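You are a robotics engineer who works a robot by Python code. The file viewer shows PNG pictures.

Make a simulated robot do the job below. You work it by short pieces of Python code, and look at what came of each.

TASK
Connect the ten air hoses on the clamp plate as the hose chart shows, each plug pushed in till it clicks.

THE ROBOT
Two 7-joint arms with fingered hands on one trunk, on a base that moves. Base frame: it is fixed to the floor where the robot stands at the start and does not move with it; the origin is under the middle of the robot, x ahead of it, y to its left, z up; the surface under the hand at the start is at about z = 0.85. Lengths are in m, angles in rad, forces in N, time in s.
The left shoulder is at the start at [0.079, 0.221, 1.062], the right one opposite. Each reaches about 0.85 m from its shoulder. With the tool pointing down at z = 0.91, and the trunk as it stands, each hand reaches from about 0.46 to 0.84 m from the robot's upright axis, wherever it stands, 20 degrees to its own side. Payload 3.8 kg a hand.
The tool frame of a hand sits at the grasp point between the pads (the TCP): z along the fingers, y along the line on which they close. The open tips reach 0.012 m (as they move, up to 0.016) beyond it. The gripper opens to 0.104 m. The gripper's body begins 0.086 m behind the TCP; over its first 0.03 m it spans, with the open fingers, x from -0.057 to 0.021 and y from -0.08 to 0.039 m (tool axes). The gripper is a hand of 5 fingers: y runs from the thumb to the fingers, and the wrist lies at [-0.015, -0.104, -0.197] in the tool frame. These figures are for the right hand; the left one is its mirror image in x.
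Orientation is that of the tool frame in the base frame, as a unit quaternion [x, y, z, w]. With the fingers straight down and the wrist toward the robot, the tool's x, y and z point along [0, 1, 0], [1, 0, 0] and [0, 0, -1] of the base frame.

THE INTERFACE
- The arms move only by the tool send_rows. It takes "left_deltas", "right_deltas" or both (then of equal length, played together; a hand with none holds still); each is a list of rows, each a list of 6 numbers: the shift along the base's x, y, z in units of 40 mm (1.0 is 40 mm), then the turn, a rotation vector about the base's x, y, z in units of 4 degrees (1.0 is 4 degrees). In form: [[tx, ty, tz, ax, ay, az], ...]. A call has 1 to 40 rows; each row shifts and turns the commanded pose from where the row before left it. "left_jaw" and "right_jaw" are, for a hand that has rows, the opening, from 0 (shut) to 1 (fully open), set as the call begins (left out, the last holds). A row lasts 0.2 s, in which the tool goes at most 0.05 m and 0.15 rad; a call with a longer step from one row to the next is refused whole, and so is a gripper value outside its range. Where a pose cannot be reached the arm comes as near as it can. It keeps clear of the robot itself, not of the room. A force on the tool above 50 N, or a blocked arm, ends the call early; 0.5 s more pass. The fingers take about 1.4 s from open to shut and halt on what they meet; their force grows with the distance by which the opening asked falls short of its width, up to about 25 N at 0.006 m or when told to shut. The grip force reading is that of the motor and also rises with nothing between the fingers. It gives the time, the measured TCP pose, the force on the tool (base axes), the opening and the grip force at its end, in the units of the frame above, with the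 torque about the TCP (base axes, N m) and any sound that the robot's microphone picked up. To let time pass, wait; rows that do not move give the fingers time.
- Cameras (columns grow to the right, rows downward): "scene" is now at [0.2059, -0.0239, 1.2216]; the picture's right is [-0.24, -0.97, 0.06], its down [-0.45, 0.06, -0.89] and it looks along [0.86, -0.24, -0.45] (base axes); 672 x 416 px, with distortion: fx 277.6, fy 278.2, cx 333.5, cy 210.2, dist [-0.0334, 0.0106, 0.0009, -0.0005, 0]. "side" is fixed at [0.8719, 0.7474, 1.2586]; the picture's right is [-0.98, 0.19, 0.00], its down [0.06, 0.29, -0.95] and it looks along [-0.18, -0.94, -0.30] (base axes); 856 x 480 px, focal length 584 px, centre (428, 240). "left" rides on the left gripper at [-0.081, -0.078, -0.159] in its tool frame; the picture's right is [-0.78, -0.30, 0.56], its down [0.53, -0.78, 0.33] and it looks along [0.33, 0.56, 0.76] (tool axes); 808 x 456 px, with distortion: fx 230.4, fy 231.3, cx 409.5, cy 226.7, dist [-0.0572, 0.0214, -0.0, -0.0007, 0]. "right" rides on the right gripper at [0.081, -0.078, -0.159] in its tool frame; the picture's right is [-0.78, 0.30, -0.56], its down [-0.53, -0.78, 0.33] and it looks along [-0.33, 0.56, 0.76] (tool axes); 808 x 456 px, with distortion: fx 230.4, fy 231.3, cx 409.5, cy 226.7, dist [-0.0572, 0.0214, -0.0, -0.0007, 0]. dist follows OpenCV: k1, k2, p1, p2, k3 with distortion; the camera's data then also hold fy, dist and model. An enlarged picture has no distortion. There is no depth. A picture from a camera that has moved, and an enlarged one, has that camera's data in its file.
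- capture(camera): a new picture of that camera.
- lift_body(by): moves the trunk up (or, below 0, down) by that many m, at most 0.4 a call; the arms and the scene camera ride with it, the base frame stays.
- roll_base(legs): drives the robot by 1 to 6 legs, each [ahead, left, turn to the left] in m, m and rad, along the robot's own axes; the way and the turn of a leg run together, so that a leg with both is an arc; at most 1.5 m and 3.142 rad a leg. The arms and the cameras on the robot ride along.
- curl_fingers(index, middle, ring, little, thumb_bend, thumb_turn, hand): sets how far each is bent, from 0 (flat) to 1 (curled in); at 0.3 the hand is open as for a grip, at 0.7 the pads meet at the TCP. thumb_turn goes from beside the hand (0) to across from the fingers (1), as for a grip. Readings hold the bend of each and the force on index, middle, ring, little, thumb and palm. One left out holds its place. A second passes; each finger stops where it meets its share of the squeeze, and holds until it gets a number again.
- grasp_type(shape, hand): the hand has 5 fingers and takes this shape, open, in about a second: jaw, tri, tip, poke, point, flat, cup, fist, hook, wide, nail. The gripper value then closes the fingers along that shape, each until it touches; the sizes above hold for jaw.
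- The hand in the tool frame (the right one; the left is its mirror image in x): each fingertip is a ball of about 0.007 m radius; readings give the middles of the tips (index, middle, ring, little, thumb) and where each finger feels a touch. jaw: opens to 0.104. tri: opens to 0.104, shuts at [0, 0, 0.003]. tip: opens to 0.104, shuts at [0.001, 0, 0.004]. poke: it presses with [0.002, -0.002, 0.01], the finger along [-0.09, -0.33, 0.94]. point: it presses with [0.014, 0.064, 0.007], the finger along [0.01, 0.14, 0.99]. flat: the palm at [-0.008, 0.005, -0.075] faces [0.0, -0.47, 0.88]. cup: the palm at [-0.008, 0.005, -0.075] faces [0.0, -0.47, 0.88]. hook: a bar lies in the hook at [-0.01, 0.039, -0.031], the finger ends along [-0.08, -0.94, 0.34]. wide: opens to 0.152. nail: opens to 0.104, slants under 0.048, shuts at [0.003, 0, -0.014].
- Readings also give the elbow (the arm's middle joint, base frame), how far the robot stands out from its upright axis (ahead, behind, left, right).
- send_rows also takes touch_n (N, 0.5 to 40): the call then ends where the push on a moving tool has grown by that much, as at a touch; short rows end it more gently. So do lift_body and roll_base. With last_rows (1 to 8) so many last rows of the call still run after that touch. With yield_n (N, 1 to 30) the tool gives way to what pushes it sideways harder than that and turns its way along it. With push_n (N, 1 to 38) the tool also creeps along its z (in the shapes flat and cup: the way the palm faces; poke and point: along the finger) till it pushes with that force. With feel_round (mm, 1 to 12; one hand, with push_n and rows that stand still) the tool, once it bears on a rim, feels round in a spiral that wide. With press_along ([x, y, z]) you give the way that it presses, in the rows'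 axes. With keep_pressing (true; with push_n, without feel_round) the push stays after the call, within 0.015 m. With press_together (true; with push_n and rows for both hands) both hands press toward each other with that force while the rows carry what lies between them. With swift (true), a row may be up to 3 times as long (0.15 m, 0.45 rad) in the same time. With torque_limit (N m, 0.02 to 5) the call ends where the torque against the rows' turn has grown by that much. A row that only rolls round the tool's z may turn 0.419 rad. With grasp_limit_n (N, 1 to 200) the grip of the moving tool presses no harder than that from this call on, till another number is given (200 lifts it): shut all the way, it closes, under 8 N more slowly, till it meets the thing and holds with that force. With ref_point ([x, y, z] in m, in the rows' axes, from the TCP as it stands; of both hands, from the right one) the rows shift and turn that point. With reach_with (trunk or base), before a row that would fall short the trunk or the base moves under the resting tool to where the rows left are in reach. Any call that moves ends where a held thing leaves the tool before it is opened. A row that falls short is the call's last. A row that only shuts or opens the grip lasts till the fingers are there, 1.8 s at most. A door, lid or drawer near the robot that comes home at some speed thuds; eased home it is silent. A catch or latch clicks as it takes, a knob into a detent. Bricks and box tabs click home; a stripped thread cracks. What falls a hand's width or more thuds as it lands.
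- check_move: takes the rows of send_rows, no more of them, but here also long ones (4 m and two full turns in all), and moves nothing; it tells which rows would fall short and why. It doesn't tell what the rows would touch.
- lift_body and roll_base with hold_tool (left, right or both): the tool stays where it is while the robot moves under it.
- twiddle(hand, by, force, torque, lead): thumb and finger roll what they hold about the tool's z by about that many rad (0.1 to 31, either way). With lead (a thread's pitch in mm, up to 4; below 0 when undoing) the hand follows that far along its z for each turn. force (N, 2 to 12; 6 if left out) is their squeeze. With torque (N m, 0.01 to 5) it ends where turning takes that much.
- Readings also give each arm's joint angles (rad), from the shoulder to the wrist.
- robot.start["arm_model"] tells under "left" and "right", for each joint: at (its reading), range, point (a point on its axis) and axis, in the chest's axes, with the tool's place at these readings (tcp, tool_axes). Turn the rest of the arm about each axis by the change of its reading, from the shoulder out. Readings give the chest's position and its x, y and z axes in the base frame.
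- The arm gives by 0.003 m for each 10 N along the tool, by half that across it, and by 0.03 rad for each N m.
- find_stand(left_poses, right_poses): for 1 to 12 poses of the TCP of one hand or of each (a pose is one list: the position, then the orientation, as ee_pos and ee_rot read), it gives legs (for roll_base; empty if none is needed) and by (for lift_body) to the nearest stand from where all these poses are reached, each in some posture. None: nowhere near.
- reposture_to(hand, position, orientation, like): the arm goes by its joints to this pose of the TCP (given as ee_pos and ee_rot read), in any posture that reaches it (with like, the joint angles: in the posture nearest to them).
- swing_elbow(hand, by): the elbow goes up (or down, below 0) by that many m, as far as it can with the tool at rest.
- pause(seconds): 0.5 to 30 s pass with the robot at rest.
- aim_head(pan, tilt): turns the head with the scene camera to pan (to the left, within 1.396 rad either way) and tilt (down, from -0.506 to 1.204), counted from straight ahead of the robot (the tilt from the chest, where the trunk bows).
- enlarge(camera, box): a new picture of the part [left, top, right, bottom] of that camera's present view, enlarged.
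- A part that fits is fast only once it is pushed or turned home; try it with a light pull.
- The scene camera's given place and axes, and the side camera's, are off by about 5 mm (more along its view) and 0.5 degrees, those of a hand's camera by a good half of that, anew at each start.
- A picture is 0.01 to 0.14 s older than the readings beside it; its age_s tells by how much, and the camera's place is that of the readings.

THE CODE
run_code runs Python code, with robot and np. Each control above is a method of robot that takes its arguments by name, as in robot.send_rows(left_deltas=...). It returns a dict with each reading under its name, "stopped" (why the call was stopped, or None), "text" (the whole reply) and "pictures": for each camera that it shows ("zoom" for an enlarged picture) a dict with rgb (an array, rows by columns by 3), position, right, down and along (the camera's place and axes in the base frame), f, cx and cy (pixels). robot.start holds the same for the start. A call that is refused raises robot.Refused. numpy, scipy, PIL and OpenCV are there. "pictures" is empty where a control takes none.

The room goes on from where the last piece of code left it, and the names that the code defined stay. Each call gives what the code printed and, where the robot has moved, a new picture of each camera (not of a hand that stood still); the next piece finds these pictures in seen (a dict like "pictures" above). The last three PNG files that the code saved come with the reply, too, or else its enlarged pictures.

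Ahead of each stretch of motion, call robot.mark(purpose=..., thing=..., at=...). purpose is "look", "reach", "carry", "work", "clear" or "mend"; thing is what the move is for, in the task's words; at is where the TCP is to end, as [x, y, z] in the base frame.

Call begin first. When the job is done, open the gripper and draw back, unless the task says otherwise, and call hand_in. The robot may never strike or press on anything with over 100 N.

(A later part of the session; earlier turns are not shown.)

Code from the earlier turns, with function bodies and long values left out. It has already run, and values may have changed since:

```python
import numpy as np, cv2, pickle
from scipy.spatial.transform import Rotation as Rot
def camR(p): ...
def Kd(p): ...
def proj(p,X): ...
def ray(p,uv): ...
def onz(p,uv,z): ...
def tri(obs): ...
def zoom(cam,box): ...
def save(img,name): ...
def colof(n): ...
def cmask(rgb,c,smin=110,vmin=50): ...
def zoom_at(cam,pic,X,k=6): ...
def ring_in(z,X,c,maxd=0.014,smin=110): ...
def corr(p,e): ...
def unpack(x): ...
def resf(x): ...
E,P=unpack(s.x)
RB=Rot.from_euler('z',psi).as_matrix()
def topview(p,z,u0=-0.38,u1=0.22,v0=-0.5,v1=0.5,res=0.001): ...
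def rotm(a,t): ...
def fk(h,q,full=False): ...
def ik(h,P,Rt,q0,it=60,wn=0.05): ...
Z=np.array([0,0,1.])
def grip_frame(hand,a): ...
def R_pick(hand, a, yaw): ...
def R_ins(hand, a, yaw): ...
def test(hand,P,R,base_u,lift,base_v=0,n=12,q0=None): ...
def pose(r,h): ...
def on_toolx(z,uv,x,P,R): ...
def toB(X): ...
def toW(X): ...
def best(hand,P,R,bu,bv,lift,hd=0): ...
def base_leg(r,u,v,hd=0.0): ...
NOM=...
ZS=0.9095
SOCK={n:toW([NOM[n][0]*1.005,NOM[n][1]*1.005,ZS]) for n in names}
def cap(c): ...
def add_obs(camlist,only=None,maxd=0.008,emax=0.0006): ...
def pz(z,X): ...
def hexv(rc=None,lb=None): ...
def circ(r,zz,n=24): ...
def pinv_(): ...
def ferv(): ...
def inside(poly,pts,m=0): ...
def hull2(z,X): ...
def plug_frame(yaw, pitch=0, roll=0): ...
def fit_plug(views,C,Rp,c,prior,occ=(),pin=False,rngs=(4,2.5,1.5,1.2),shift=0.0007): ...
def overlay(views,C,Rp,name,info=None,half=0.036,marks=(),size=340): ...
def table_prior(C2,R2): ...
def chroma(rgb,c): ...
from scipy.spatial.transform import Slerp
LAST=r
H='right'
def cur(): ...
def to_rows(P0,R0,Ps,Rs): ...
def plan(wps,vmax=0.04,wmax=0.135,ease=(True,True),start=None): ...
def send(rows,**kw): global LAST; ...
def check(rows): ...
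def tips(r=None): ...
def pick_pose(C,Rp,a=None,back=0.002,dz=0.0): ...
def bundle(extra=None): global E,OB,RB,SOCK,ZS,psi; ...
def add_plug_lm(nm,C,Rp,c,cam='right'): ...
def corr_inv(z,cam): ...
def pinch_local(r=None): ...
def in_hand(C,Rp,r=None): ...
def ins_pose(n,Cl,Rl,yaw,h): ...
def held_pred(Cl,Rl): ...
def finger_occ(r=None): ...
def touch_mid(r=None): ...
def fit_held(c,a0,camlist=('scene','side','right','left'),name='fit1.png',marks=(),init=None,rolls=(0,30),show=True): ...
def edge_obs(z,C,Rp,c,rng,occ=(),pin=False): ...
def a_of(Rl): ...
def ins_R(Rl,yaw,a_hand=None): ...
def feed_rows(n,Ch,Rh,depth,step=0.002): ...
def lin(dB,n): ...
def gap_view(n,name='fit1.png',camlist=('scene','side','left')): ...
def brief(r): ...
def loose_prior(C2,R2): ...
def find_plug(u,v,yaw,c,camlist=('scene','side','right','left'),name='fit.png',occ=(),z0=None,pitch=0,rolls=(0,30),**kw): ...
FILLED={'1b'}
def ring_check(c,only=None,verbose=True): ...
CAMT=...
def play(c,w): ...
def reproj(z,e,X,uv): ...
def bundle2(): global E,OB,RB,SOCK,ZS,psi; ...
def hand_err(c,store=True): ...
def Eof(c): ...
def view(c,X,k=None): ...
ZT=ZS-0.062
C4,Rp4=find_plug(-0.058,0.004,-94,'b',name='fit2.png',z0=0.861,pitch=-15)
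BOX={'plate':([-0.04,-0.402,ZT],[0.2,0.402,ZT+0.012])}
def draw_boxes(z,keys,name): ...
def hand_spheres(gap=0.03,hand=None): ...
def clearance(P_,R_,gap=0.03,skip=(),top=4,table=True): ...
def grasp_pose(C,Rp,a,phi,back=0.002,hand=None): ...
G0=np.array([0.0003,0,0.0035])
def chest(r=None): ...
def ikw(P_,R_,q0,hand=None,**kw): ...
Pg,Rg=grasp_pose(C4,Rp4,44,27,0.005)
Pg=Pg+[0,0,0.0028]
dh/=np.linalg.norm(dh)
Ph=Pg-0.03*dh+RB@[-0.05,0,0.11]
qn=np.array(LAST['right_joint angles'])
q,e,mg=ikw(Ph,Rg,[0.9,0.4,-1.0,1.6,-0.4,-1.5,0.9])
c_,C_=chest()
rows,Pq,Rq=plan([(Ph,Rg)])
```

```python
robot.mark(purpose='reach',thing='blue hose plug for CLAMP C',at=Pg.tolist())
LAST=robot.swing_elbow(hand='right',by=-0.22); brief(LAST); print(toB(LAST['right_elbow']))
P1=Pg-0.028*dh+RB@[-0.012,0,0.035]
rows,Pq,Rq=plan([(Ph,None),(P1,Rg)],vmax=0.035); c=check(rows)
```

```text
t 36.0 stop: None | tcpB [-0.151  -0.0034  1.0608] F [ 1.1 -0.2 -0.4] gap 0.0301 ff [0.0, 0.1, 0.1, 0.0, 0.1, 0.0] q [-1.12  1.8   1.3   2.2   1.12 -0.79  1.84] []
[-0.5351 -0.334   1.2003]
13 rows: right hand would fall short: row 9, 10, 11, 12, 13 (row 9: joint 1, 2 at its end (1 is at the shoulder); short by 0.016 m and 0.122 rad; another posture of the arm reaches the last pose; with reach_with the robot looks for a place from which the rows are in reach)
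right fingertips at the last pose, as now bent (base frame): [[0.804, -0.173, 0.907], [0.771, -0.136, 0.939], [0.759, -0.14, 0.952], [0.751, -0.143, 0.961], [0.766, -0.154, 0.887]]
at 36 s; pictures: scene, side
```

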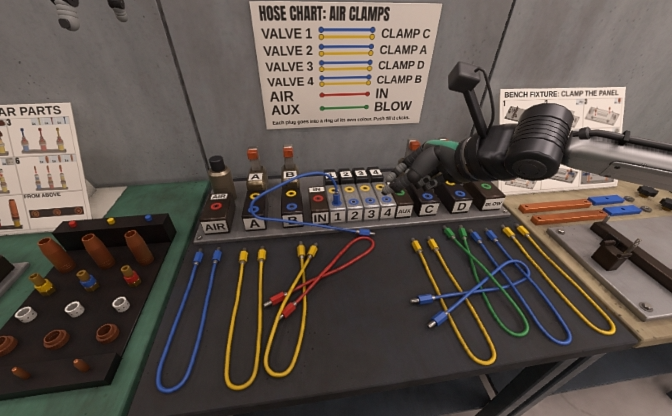

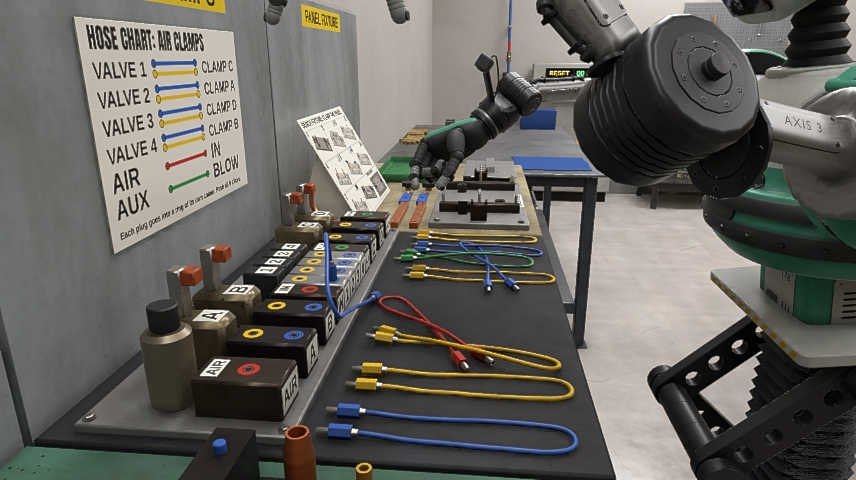

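```python
qn=np.array(LAST['right_joint angles']); c_,C_=chest()
def sim_joint(qn,q,n=9):
    for s in np.linspace(0,1,n):
        p,R_,pts,_=fk(H,qn+s*(q-qn),True); print('  ',round(s,2),toB(c_+C_@p).round(3),'elbow',toB(c_+C_@pts[3]).round(3),'wrist',toB(c_+C_@pts[5]).round(3),clearance(c_+C_@p,C_@R_,top=1))
Ph=Pg-0.02*dh+RB@[-0.05,0,0.14]
for q0 in ([1.3,0.4,-1.3,1.8,0.,-1.6,0.6],[1.7,0.5,-1.6,1.8,0.4,-1.6,0.5]):
    q,e,mg=ikw(Ph,Rg,q0,wn=0); print(q,e,mg); sim_joint(qn,q)
```

```text
[ 1.1896  0.428  -1.204   1.8317 -0.1201 -1.9724  0.9297] 2.797752433660517e-16 0.03476716741237218
   0.0 [-0.151 -0.005  1.061] elbow [-0.534 -0.335  1.196] wrist [-0.298 -0.105  1.198] [(0.1711, 'plug1b', 'idxT')]
   0.12 [-0.139 -0.145  1.038] elbow [-0.582 -0.347  1.183] wrist [-0.302 -0.174  1.189] [(0.1495, 'C', 'idxT')]
   0.25 [-0.157 -0.249  1.002] elbow [-0.616 -0.35   1.147] wrist [-0.311 -0.225  1.162] [(0.1392, 'D', 'idxT')]
   0.38 [-0.18  -0.295  0.949] elbow [-0.625 -0.341  1.095] wrist [-0.312 -0.243  1.122] [(0.0874, 'table', 'thT')]
   0.5 [-0.184 -0.28   0.897] elbow [-0.606 -0.32   1.043] wrist [-0.295 -0.22   1.082] [(0.0358, 'table', 'thT')]
   0.62 [-0.167 -0.218  0.869] elbow [-0.561 -0.289  1.005] wrist [-0.265 -0.155  1.06 ] [(0.008, 'table', 'thT')]
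   0.75 [-0.139 -0.134  0.879] elbow [-0.499 -0.248  0.991] wrist [-0.239 -0.061  1.065] [(0.0172, 'table', 'thT')]
   0.88 [-0.115 -0.047  0.928] elbow [-0.434 -0.201  1.007] wrist [-0.235  0.048  1.091] [(0.0632, 'table', 'thT')]
   1.0 [-0.107  0.031  1.006] elbow [-0.378 -0.151  1.051] wrist [-0.261  0.149  1.118] [(0.1003, 'plug1b', 'idxT')]
[ 1.4906  0.4853 -1.5229  1.8316  0.205  -1.9616  1.1991] 2.6621822084339894e-16 0.04549486625647403
   0.0 [-0.151 -0.005  1.061] elbow [-0.534 -0.335  1.196] wrist [-0.298 -0.105  1.198] [(0.1711, 'plug1b', 'idxT')]
   0.12 [-0.142 -0.138  1.036] elbow [-0.581 -0.347  1.185] wrist [-0.301 -0.172  1.189] [(0.1487, 'C', 'idxT')]
   0.25 [-0.159 -0.229  0.996] elbow [-0.611 -0.35   1.149] wrist [-0.309 -0.22   1.162] [(0.1364, 'D', 'idxT')]
   0.38 [-0.176 -0.257  0.942] elbow [-0.615 -0.341  1.098] wrist [-0.305 -0.232  1.123] [(0.081, 'table', 'idxT')]
   0.5 [-0.176 -0.224  0.894] elbow [-0.587 -0.322  1.051] wrist [-0.284 -0.199  1.088] [(0.0318, 'table', 'idxT')]
   0.62 [-0.159 -0.153  0.874] elbow [-0.534 -0.292  1.022] wrist [-0.254 -0.126  1.075] [(0.0116, 'table', 'idxT')]
   0.75 [-0.138 -0.072  0.889] elbow [-0.468 -0.253  1.024] wrist [-0.235 -0.029  1.086] [(0.0284, 'table', 'idxT')]
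   0.88 [-0.121 -0.007  0.934] elbow [-0.405 -0.21   1.059] wrist [-0.239  0.071  1.107] [(0.0701, 'table', 'thT')]
   1.0 [-0.107  0.031  1.006] elbow [-0.36  -0.165  1.122] wrist [-0.261  0.149  1.118] [(0.1003, 'plug1b', 'idxT')]
at 36 s; pictures: none, as the robot has not moved
```

```python
Pc,Rc=cur(); Rm=Slerp([0,1],Rot.from_matrix([Rc,Rg]))(0.65).as_matrix(); Pm=toW([-0.125,0.02,1.05])
q,e,mg=ikw(Pm,Rm,[1.4,0.6,-1.4,1.9,0.3,-1.5,1.1],wn=0); print(q,e,mg); sim_joint(qn,q,5)
try:
    LAST=robot.reposture_to(hand='right',position=Pm.tolist(),orientation=Rot.from_matrix(Rm).as_quat().tolist(),like=q.tolist()); brief(LAST); print(toB(LAST['right_elbow']))
    rows,Pq,Rq=plan([(P1,Rg)],vmax=0.035); c=check(rows)
except robot.Refused as ex: print('refused',ex)
```

```text
[ 1.4046  0.7146 -1.171   2.0433  0.4859 -1.8216  1.3581] 2.3475183200299774e-16 0.18556167644570798
   0.0 [-0.151 -0.005  1.061] elbow [-0.534 -0.335  1.196] wrist [-0.298 -0.105  1.198] [(0.1711, 'plug1b', 'idxT')]
   0.25 [-0.152 -0.185  1.036] elbow [-0.602 -0.35   1.165] wrist [-0.313 -0.196  1.192] [(0.157, 'C', 'idxT')]
   0.5 [-0.162 -0.206  0.982] elbow [-0.593 -0.336  1.085] wrist [-0.302 -0.198  1.156] [(0.1209, 'table', 'idxT')]
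   0.75 [-0.136 -0.092  0.978] elbow [-0.499 -0.291  1.05 ] wrist [-0.264 -0.089  1.162] [(0.1054, 'valves', 'idxT')]
   1.0 [-0.125  0.02   1.05 ] elbow [-0.394 -0.226  1.118] wrist [-0.277  0.069  1.207] [(0.1434, 'plug1b', 'idxT')]
t 41.0 stop: None | tcpB [-0.1256  0.0198  1.0503] F [-0.1 -0.5  0.1] gap 0.0301 ff [0.0, 0.0, 0.1, 0.0, 0.0, 0.1] q [ 1.44  0.73 -1.22  2.04  0.51 -1.8   1.38] []
[-0.3944 -0.2267  1.1266]
7 rows: every row is in reach
right fingertips at the last pose, as now bent (base frame): [[0.805, -0.173, 0.907], [0.773, -0.136, 0.939], [0.76, -0.14, 0.952], [0.752, -0.143, 0.961], [0.767, -0.153, 0.888]]
at 41 s; pictures: scene, right, side
```

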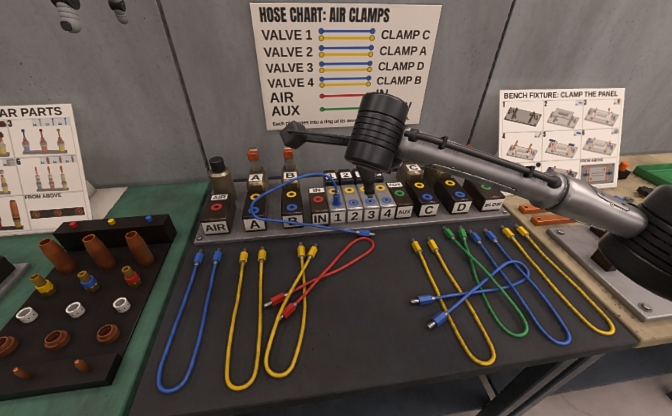

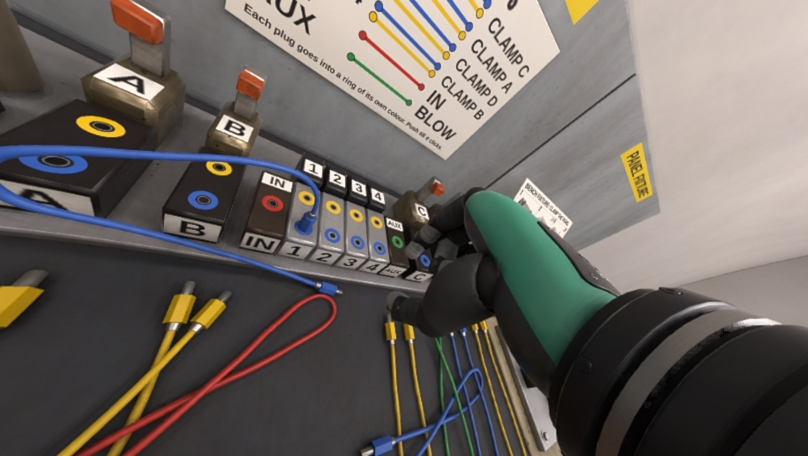

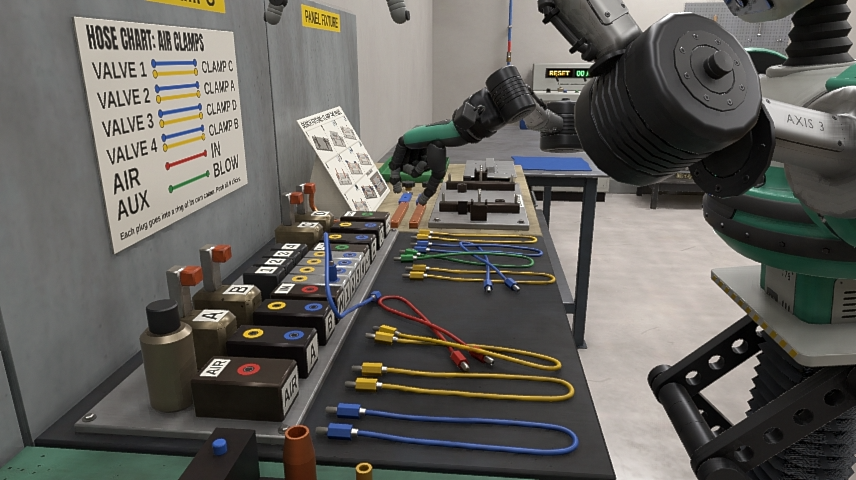

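```python
rows,Pq,Rq=plan([(P1+RB@[-0.025,0,0.06],None),(P1,Rg)],vmax=0.03)
r=send(rows,jaw=0.22); print(toB(r['right_elbow']),toB(cur()[0])-toB(P1),Rot.from_matrix(cur()[1]@Rg.T).as_rotvec(),hand_err('right'))
def show(C,Rp,camlist=('scene','side','right','left'),half=0.05,name='fit1.png',marks=None):
    T=tips(); vs=[z for z in (view(k,C,k=(4 if k=='right' else 6)) for k in camlist) if z is not None]
    overlay(vs,C,Rp,name,marks=[(T[0],0.007),(T[1],0.007)]+(marks or []),half=half,size=360)
show(C4,Rp4,half=0.06); print(toB(tips()))
```

```text
t 43.0 stop: None | tcpB [-0.0669  0.0424  0.8992] F [-0.   0.7  0. ] gap 0.0248 ff [0.0, 0.0, 0.1, 0.1, 0.0, 0.0] q [ 1.37  0.37 -1.64  1.53  0.12 -1.76  1.33] []
[-0.3596 -0.1296  1.0824] [ 0.002   0.0035 -0.0014] [ 0.0076  0.0003 -0.0074] (array([-0.0003, -0.0007, -0.0007,  0.0023, -0.0031, -0.0003]), 4, np.float64(0.4360886020530898))
[[-0.0514  0.0379  0.9044]
 [-0.0838  0.0445  0.8878]]
at 43 s; pictures: scene, right, side, fit1.png
```

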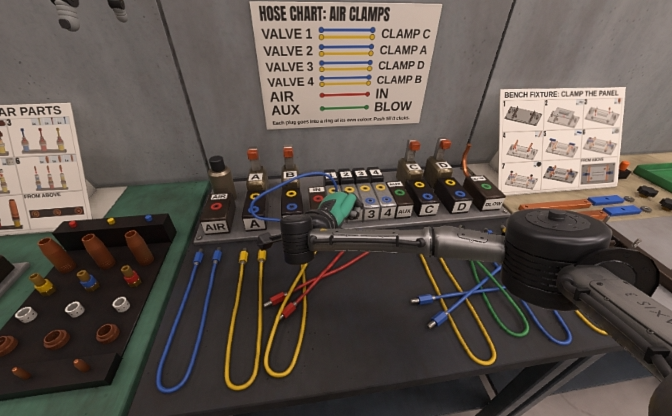

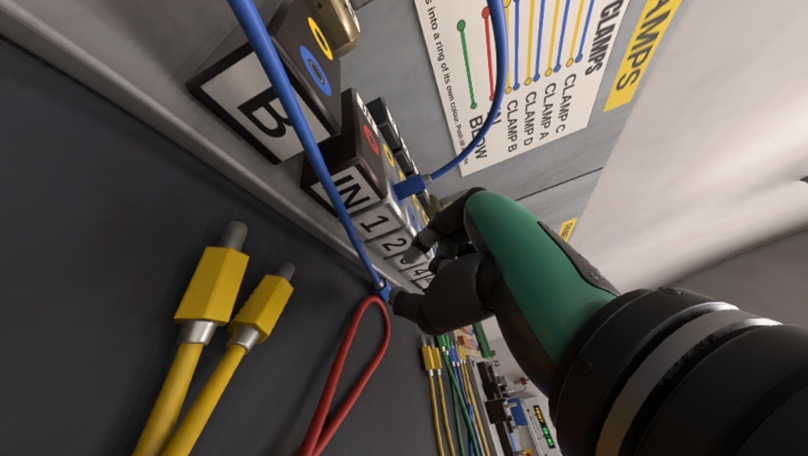

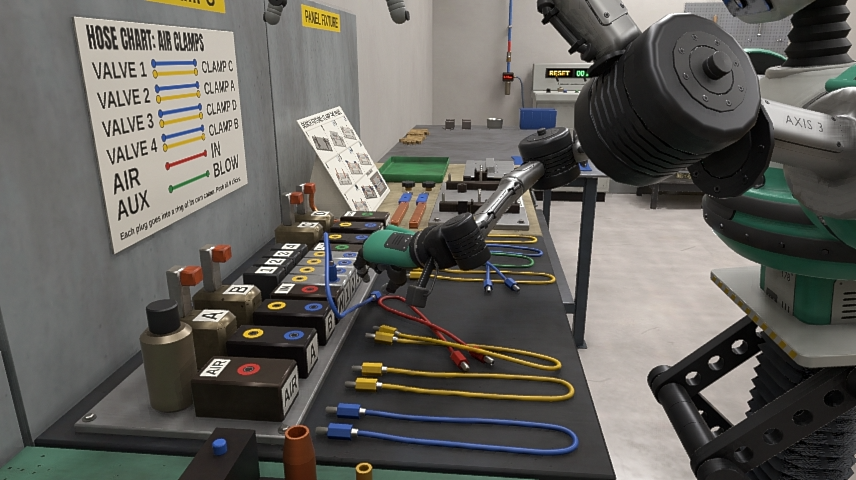

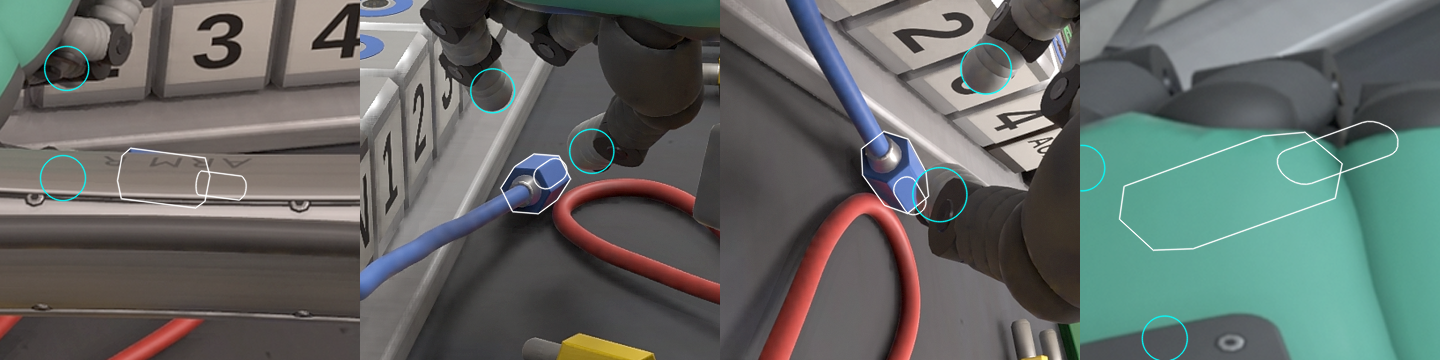

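```python
Pc,Rc=cur(); err=Pc-P1
Pg,Rg=grasp_pose(C4,Rp4,44,26,0.005); Pg=Pg+[0,0,0.004]+RB@[-0.0005,0,0]
rows,Pq,Rq=plan([(Pg-0.028*dh+RB@[-0.002,0,0.008],Rg),(Pg-0.016*dh+[0,0,0.0005],Rg),(Pg,Rg)],vmax=0.008,start=(Pc-0.5*err,Rc),ease=(False,True))
r=send(rows,touch_n=3); print(toB(cur()[0])-toB(Pg),toB(tips()),r.get('right_touch'))
show(C4,Rp4,camlist=('scene','side','right'),half=0.04)
```

```text
t 45.2 stop: stopped in row 6 (right hand): the force on the tool changed by as much as was asked; the commanded pose now lies on the row's line, as far along as the tool got | tcpB [-0.0592  0.0339  0.8705] F [ 0.2 -0.4  2.1] gap 0.0233 ff [0.1, 0.0, 0.0, 0.0, 0.0, 0.0] q [ 1.32  0.35 -1.65  1.45  0.09 -1.69  1.34] []
[-0.0001  0.0229  0.0037] [[-0.0436  0.0298  0.8755]
 [-0.0743  0.0342  0.8607]] None
at 45 s; pictures: scene, right, side, fit1.png
```

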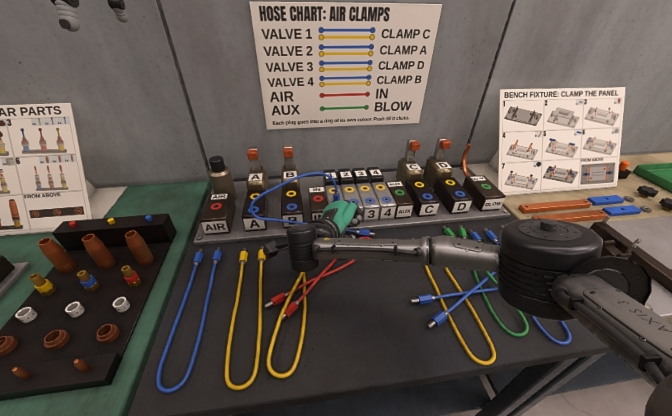

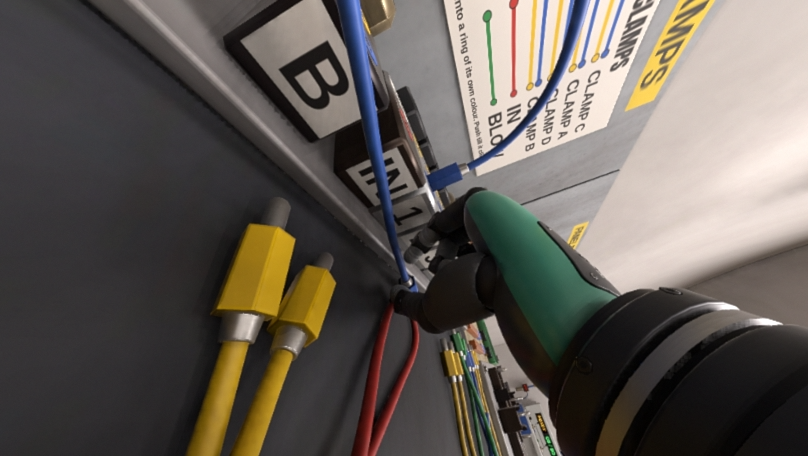

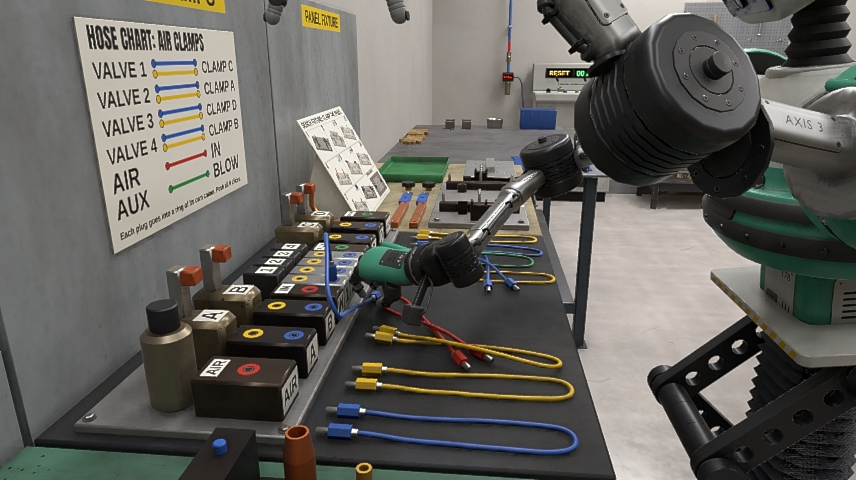

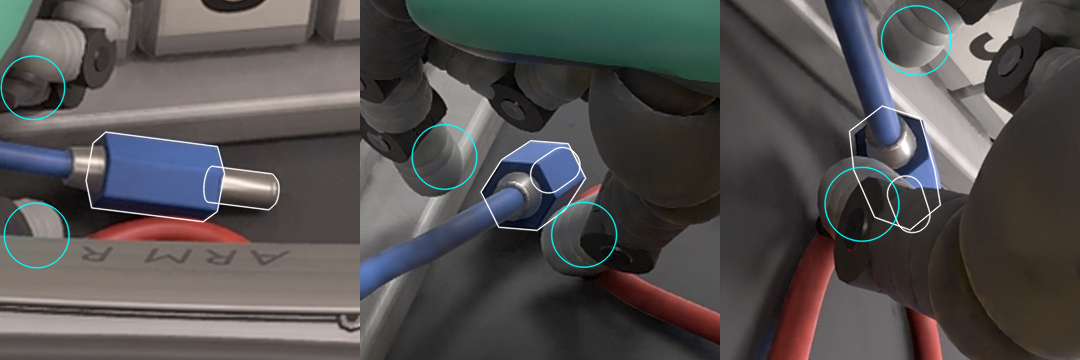

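```python
Pc,Rc=cur(); F=np.array(r['right_wrist_force']); Tq=np.array(r['right_ft_torque']); print(F@RB,Tq@RB,(np.cross(F,Tq)/(F@F))@RB,toB(Pc+Rc@CAMT[H][0]))
z=zoom('side',[340,250,500,370]); z=zoom('scene',[230,200,370,290])
```

```text
[ 0.2083 -0.3558  2.1   ] [-0.0208  0.0356 -0.03  ] [-0.014  -0.0082  0.    ] [-0.142   0.2017  0.9198]
at 45 s; pictures: 634_zoom.png, 635_zoom.png
```

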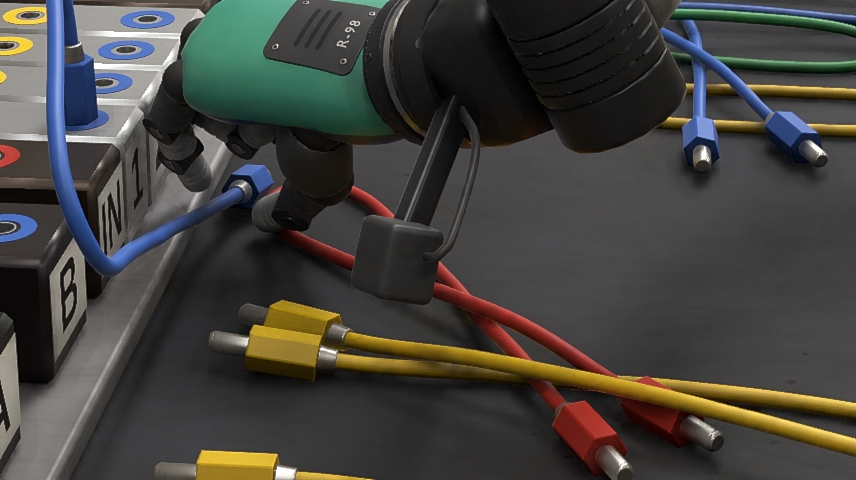

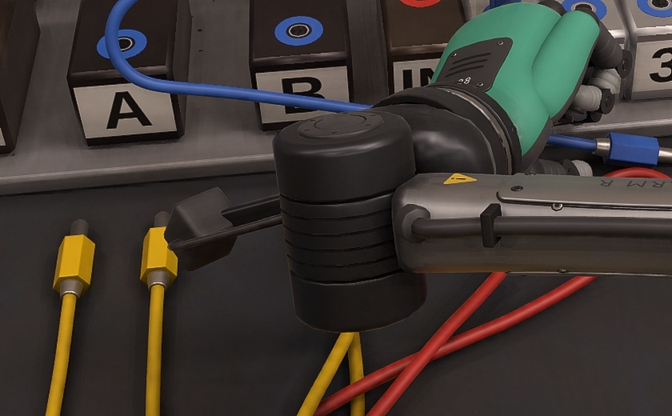

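```python
robot.mark(purpose='work',thing='move the red hose loop off the blue plug',at=(Pc+RB@[-0.025,-0.004,0]).tolist())
r=send(lin([-0.025,-0.004,0],4))
Pn,Rn=cur()
robot.mark(purpose='reach',thing='blue hose plug for CLAMP C',at=Pg.tolist())
rows,Pq,Rq=plan([(Pn+[0,0,0.008],Rg),(Pc+RB@[-0.001,-0.008,0.010],Rg)],vmax=0.012)
r=send(rows)
C4,Rp4=find_plug(-0.058,0.004,-94,'b',('scene','side','right'),name='fit2.png',z0=0.859,pitch=-13,occ=finger_occ(),half=0.055)
```

```text
t 46.5 stop: None | tcpB [-0.0834  0.0298  0.8715] F [1.8 0.1 3.9] gap 0.025 ff [0.1, 0.1, 0.1, 0.1, 0.1, 0.0] q [ 1.31  0.41 -1.66  1.57  0.07 -1.75  1.36] []
t 48.0 stop: None | tcpB [-0.0603  0.0264  0.8789] F [0.2 0.8 0.3] gap 0.0257 ff [0.0, 0.1, 0.1, 0.1, 0.1, 0.0] q [ 1.32  0.39 -1.63  1.49  0.09 -1.7   1.32] []
plug [-0.0583  0.0042  0.8588] yaw -91.8 pitch -13.4 roll -0.5 [45, 32, 32] [-0.3 -0.3 -0.4 -0.1 -0.1  0.7] 0.6
at 48 s; pictures: scene, right, side, fit2.png
```

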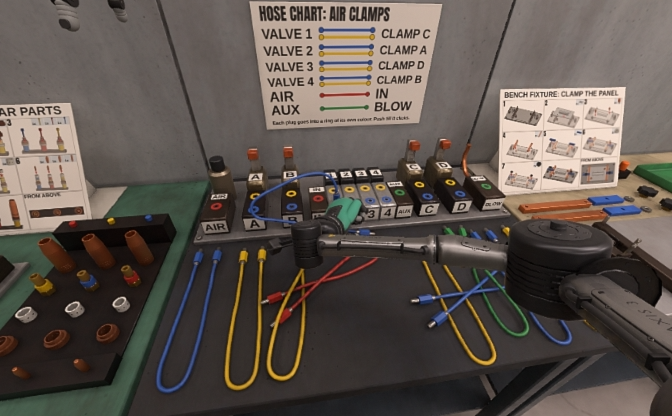

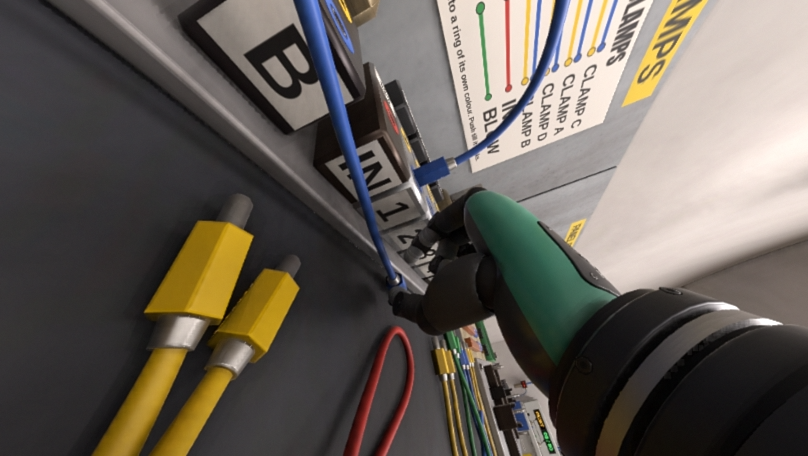

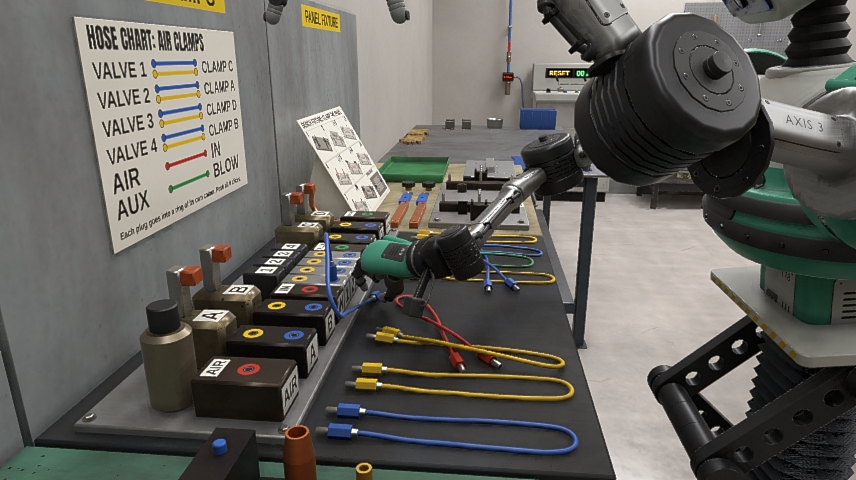

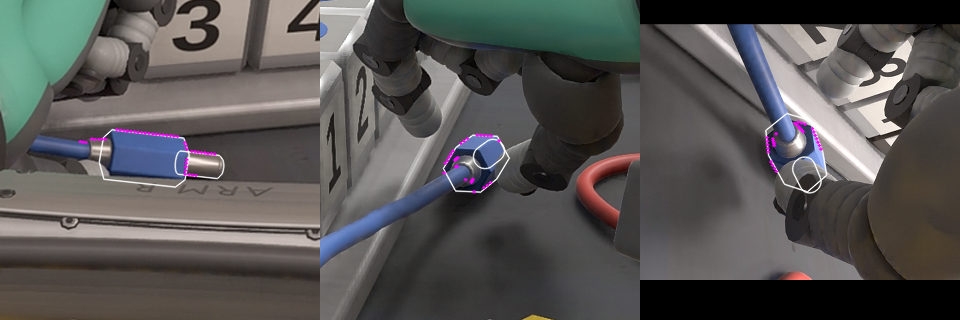

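```python
Pg,Rg=grasp_pose(C4,Rp4,44,26,0.004); Pg=Pg+[0,0,0.0035]+RB@[-0.0008,0,0]
rows,Pq,Rq=plan([(Pg-0.012*dh+[0,0,0.003],Rg),(Pg,Rg)],vmax=0.006,ease=(False,True))
r=send(rows,touch_n=3); print(toB(cur()[0])-toB(Pg),toB(tips()),r.get('right_touch'))
show(C4,Rp4,camlist=('scene','side','right'),half=0.04)
```

```text
t 49.3 stop: stopped in row 4 (right hand): the force on the tool changed by as much as was asked; the commanded pose now lies on the row's line, as far along as the tool got | tcpB [-0.0581  0.0228  0.8691] F [-0.6 -0.1  2.4] gap 0.0234 ff [0.1, 0.0, 0.0, 0.0, 2.7, 0.0] q [ 1.32  0.41 -1.66  1.5   0.08 -1.65  1.34] []
[0.002  0.0129 0.0031] [[-0.0424  0.019   0.8741]
 [-0.0739  0.0227  0.8588]] [None, None, None, None, [0.0014, -0.0203, 0.012]]
at 49 s; pictures: scene, right, side, fit1.png
```

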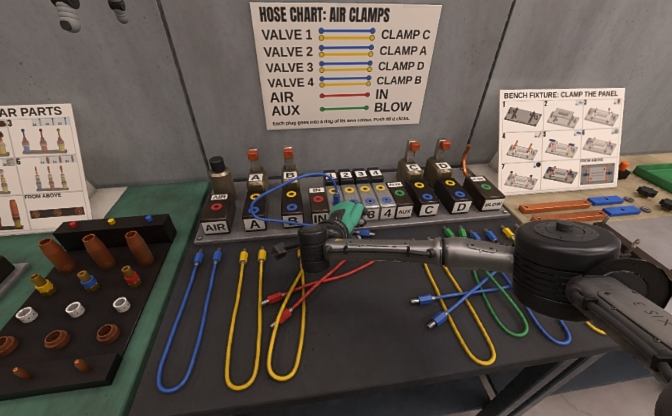

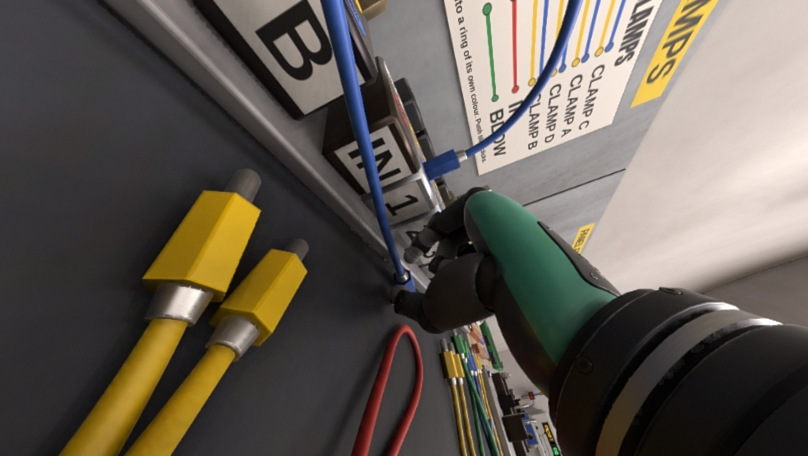

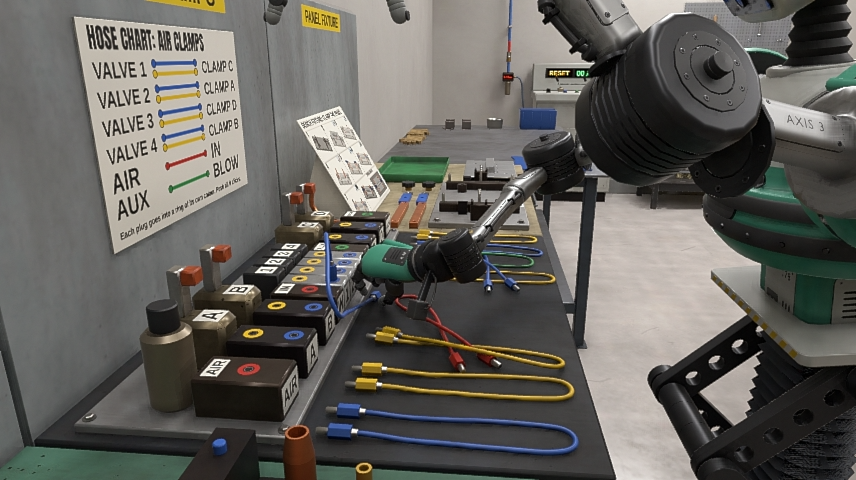

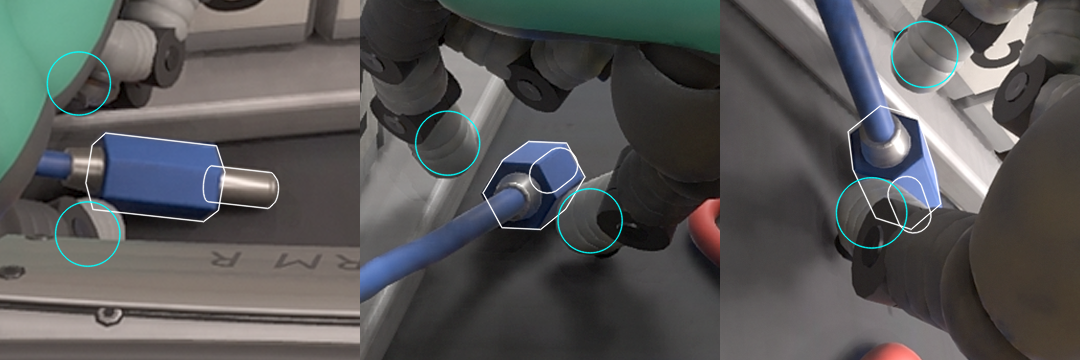

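```python
Pc,Rc=cur()
Pg,Rg=grasp_pose(C4+RB@[-0.014,0,0],Rp4,42,6,0.003); Pg=Pg+[0,0,0.0018]
print(clearance(Pg,Rg,0.023,top=5), toB(Pg+Rg@[0.0008,-0.019,0.003]))
rows,Pq,Rq=plan([(Pc+RB@[-0.001,-0.012,0.001],Rc),(Pg,Rg)],vmax=0.006,wmax=0.07,ease=(False,True))
for P_,R_ in zip(Pq,Rq): print(toB(P_+R_@[0.0008,-0.019,0.003]),toB(P_+R_@[0.0003,0.018,0.004]),clearance(P_,R_,0.023,top=2,table=False))
r=send(rows,touch_n=5); print(toB(cur()[0])-toB(Pg),toB(tips()),r.get('right_touch'))
C4,Rp4=find_plug(-0.068,0.004,-95,'b',('scene','side','right'),name='fit2.png',z0=0.859,pitch=-13,occ=finger_occ(),half=0.045)
```

```text
[(0.0033, 'table', 'thT'), (0.0051, 'valves', 'idx2'), (0.0071, 'plate', 'idx0'), (0.0155, 'table', 'th1'), (0.0197, 'plug1b', 'idxE')] [-0.0911  0.0089  0.8595]
[-0.0741  0.0189  0.859 ] [-0.0409  0.0132  0.8742] [(0.0026, 'valves', 'idx2'), (0.0064, 'plate', 'idxT')]
[-0.0746  0.0136  0.8593] [-0.0414  0.0079  0.8745] [(0.0031, 'valves', 'idx2'), (0.0067, 'plate', 'idxT')]
[-0.076   0.0116  0.8599] [-0.0421  0.0062  0.8736] [(0.0025, 'valves', 'idx2'), (0.006, 'plate', 'idxT')]
[-0.0781  0.0108  0.8603] [-0.0433  0.0059  0.872 ] [(0.002, 'valves', 'idx2'), (0.0049, 'plate', 'idxT')]
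[-0.0808  0.0102  0.8604] [-0.0453  0.0058  0.87  ] [(0.0024, 'valves', 'idx2'), (0.0041, 'plate', 'idxT')]
[-0.0839  0.0096  0.8603] [-0.0479  0.0057  0.8678] [(0.0032, 'valves', 'idx2'), (0.0043, 'plate', 'idxT')]
[-0.0874  0.0092  0.8599] [-0.0509  0.0057  0.8654] [(0.0041, 'valves', 'idx2'), (0.0058, 'plate', 'idxT')]
[-0.0898  0.009   0.8596] [-0.0532  0.0058  0.8636] [(0.0049, 'valves', 'idx2'), (0.0066, 'plate', 'idx0')]
[-0.0911  0.0089  0.8595] [-0.0543  0.0059  0.8627] [(0.0051, 'valves', 'idx2'), (0.0071, 'plate', 'idx0')]
t 51.7 stop: None | tcpB [-0.0736  0.0076  0.8634] F [ 0.8 -0.6  3.8] gap 0.0259 ff [0.0, 0.0, 0.0, 0.0, 2.6, 0.0] q [ 1.35  0.46 -1.57  1.5   0.36 -1.6   1.02] []
[-0.0011 -0.0013 -0.0009] [[-0.0551  0.0043  0.8619]
 [-0.0948  0.007   0.8594]] [None, None, None, None, [0.0032, -0.0245, 0.0123]]
plug [-0.071   0.0051  0.8583] yaw -91.3 pitch -13.2 roll 2.8 [29, 39, 52] [-0.5  1.9 -1.3 -0.7  0.9  0.4] 0.91
at 52 s; pictures: scene, right, side, fit2.png
```

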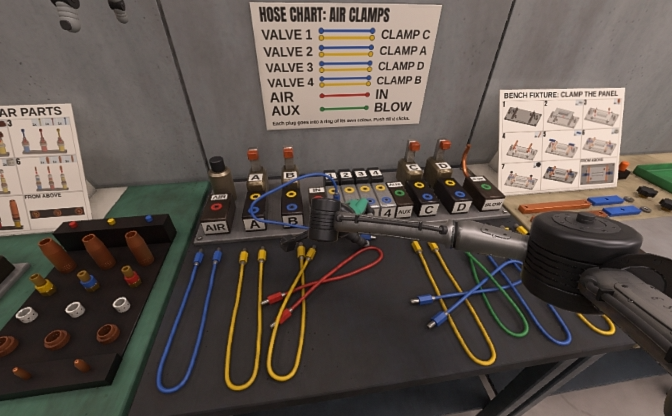

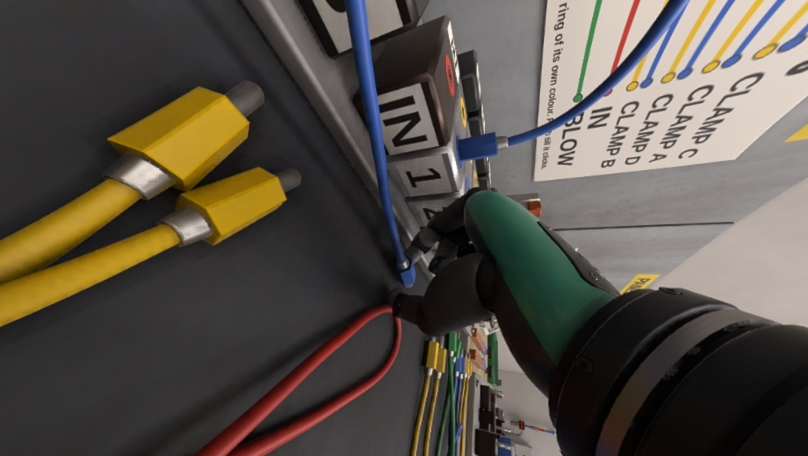

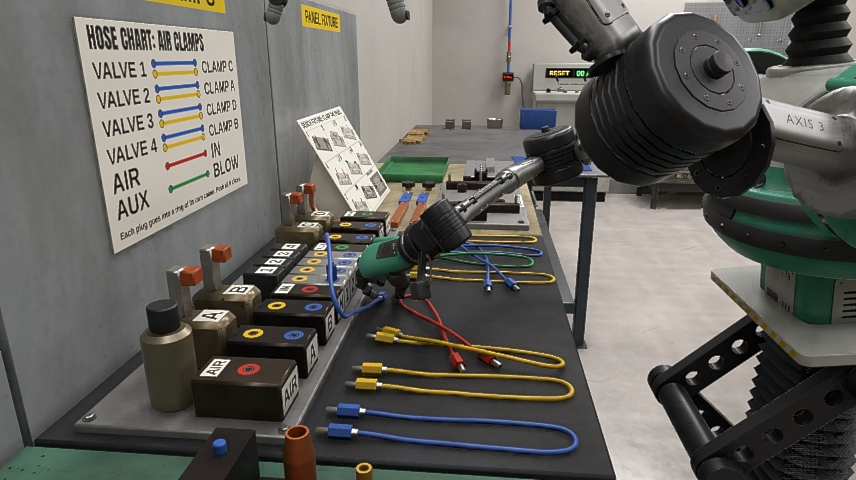

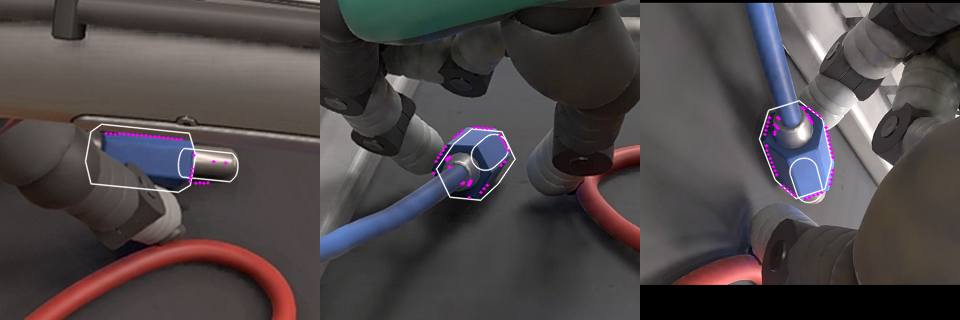

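```python
r=send(lin([0.001,0.001,0.001],1),jaw=0.0); r=send([[0]*6]); print(r.get('right_touch'),toB(tips()))
Pc,Rc=cur(); g=Pc+Rc@touch_mid()
Cl,Rl=in_hand(g+0.002*Rp4[:,2],Rp4); print(Cl,a_of(Rl))
Ri=ins_R(Rl,0,44); Pi=SOCK['Cb']+[0,0,0.014]-Ri@(Cl+Rl[:,2]*0.028)
rows,Pq,Rq=plan([(Pc+RB@[-0.004,-0.005,0.025],Rc),(toW([-0.07,-0.06,0.955]),None),(Pi+RB@[-0.015,0.03,0.025],None),(Pi,Ri)],vmax=0.025)
c=check(rows); print(min(clearance(P_,R_,0.015,top=1,table=False) for P_,R_ in zip(Pq,Rq)))
```

```text
t 52.5 stop: None | tcpB [-0.0732  0.0086  0.8634] F [-0.1  0.5  1.6] gap 0.0064 ff [2.3, 0.1, 0.1, 0.0, 3.5, 0.1] q [ 1.35  0.45 -1.56  1.49  0.36 -1.6   1.02] []
t 53.2 stop: None | tcpB [-0.073   0.0081  0.863 ] F [0.  0.1 1.1] gap 0.0122 ff [9.2, 0.0, 0.0, 0.0, 9.2, 0.0] q [ 1.35  0.45 -1.57  1.49  0.36 -1.6   1.02] []
[[0.0026, 0.0069, 0.0045], None, None, None, [-0.0015, -0.0091, 0.0015]] [[-0.0609  0.0058  0.8595]
 [-0.0865  0.0066  0.8612]]
[-0.0008 -0.0011  0.0045] 42.08697655355864
15 rows: every row is in reach
right fingertips at the last pose, as now bent (base frame): [[0.805, -0.386, 0.956], [0.777, -0.428, 0.99], [0.769, -0.444, 0.985], [0.764, -0.455, 0.981], [0.779, -0.383, 0.955]]
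[(0.0098, 'valves', 'idx2')]
at 53 s; pictures: scene, right, side
```

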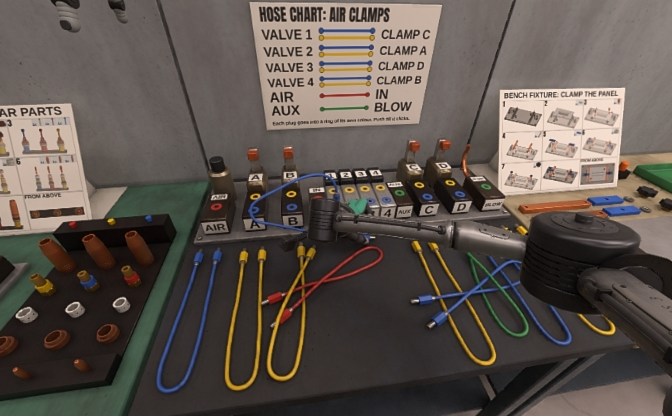

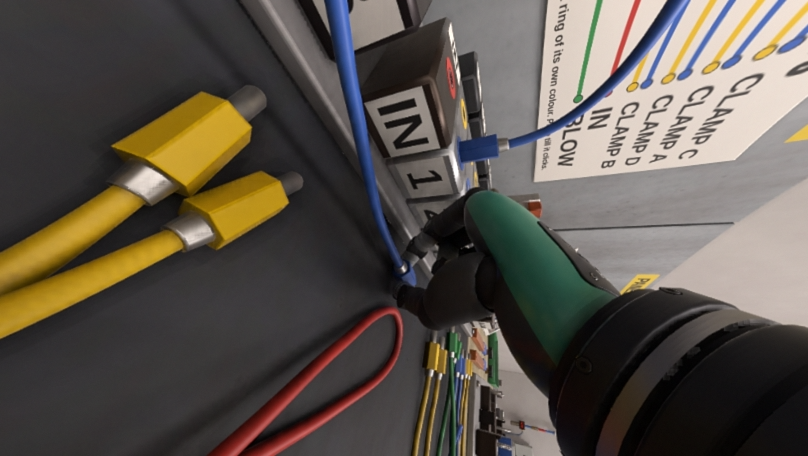

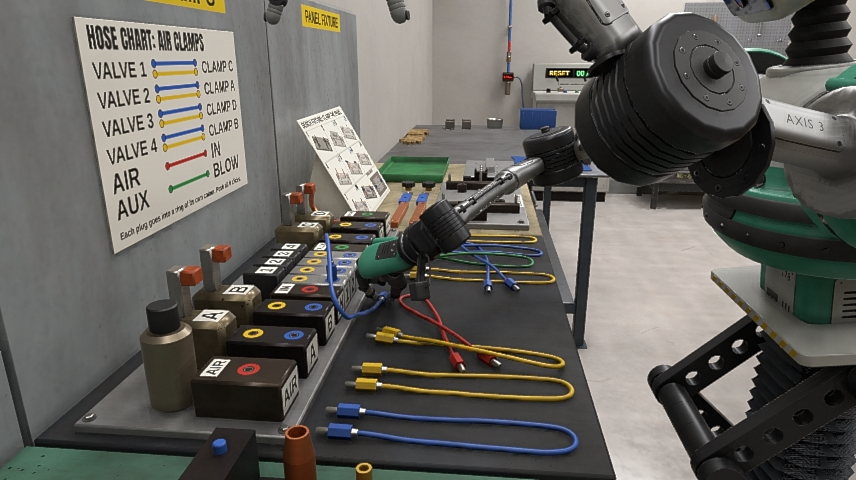

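```python
robot.mark(purpose='carry',thing='blue hose plug to CLAMP C',at=Pi.tolist())
r=send([[0]*6]*2+rows); print(r.get('right_touch'))
Ch,Rh=fit_held('b',[42,55,68],marks=[(SOCK['Cb'],0.004)],camlist=('scene','side','right'))
```

```text
t 58.0 stop: None | tcpB [ 0.003  -0.1766  0.9575] F [ 0.7 -0.9  0.3] gap 0.0133 ff [9.3, 0.1, 0.1, 0.0, 9.3, 0.0] q [ 1.21  0.8  -0.8   0.78  1.86 -1.07 -0.08] []
[[0.0008, 0.0066, 0.0035], None, None, None, [0.0002, -0.0091, 0.0023]]
held: Cl [ 0.002  -0.0001  0.0048] a 54.7 side 1.1 axisB [ 0.0078 -0.1853 -0.9826] tipB [ 0.003  -0.177   0.9279] grip at 0.0001 [49, 62, 40] [-0.   0.  -0.1  0.  -0.  -0. ] 0.43
at 59 s; pictures: scene, right, side, fit1.png
```

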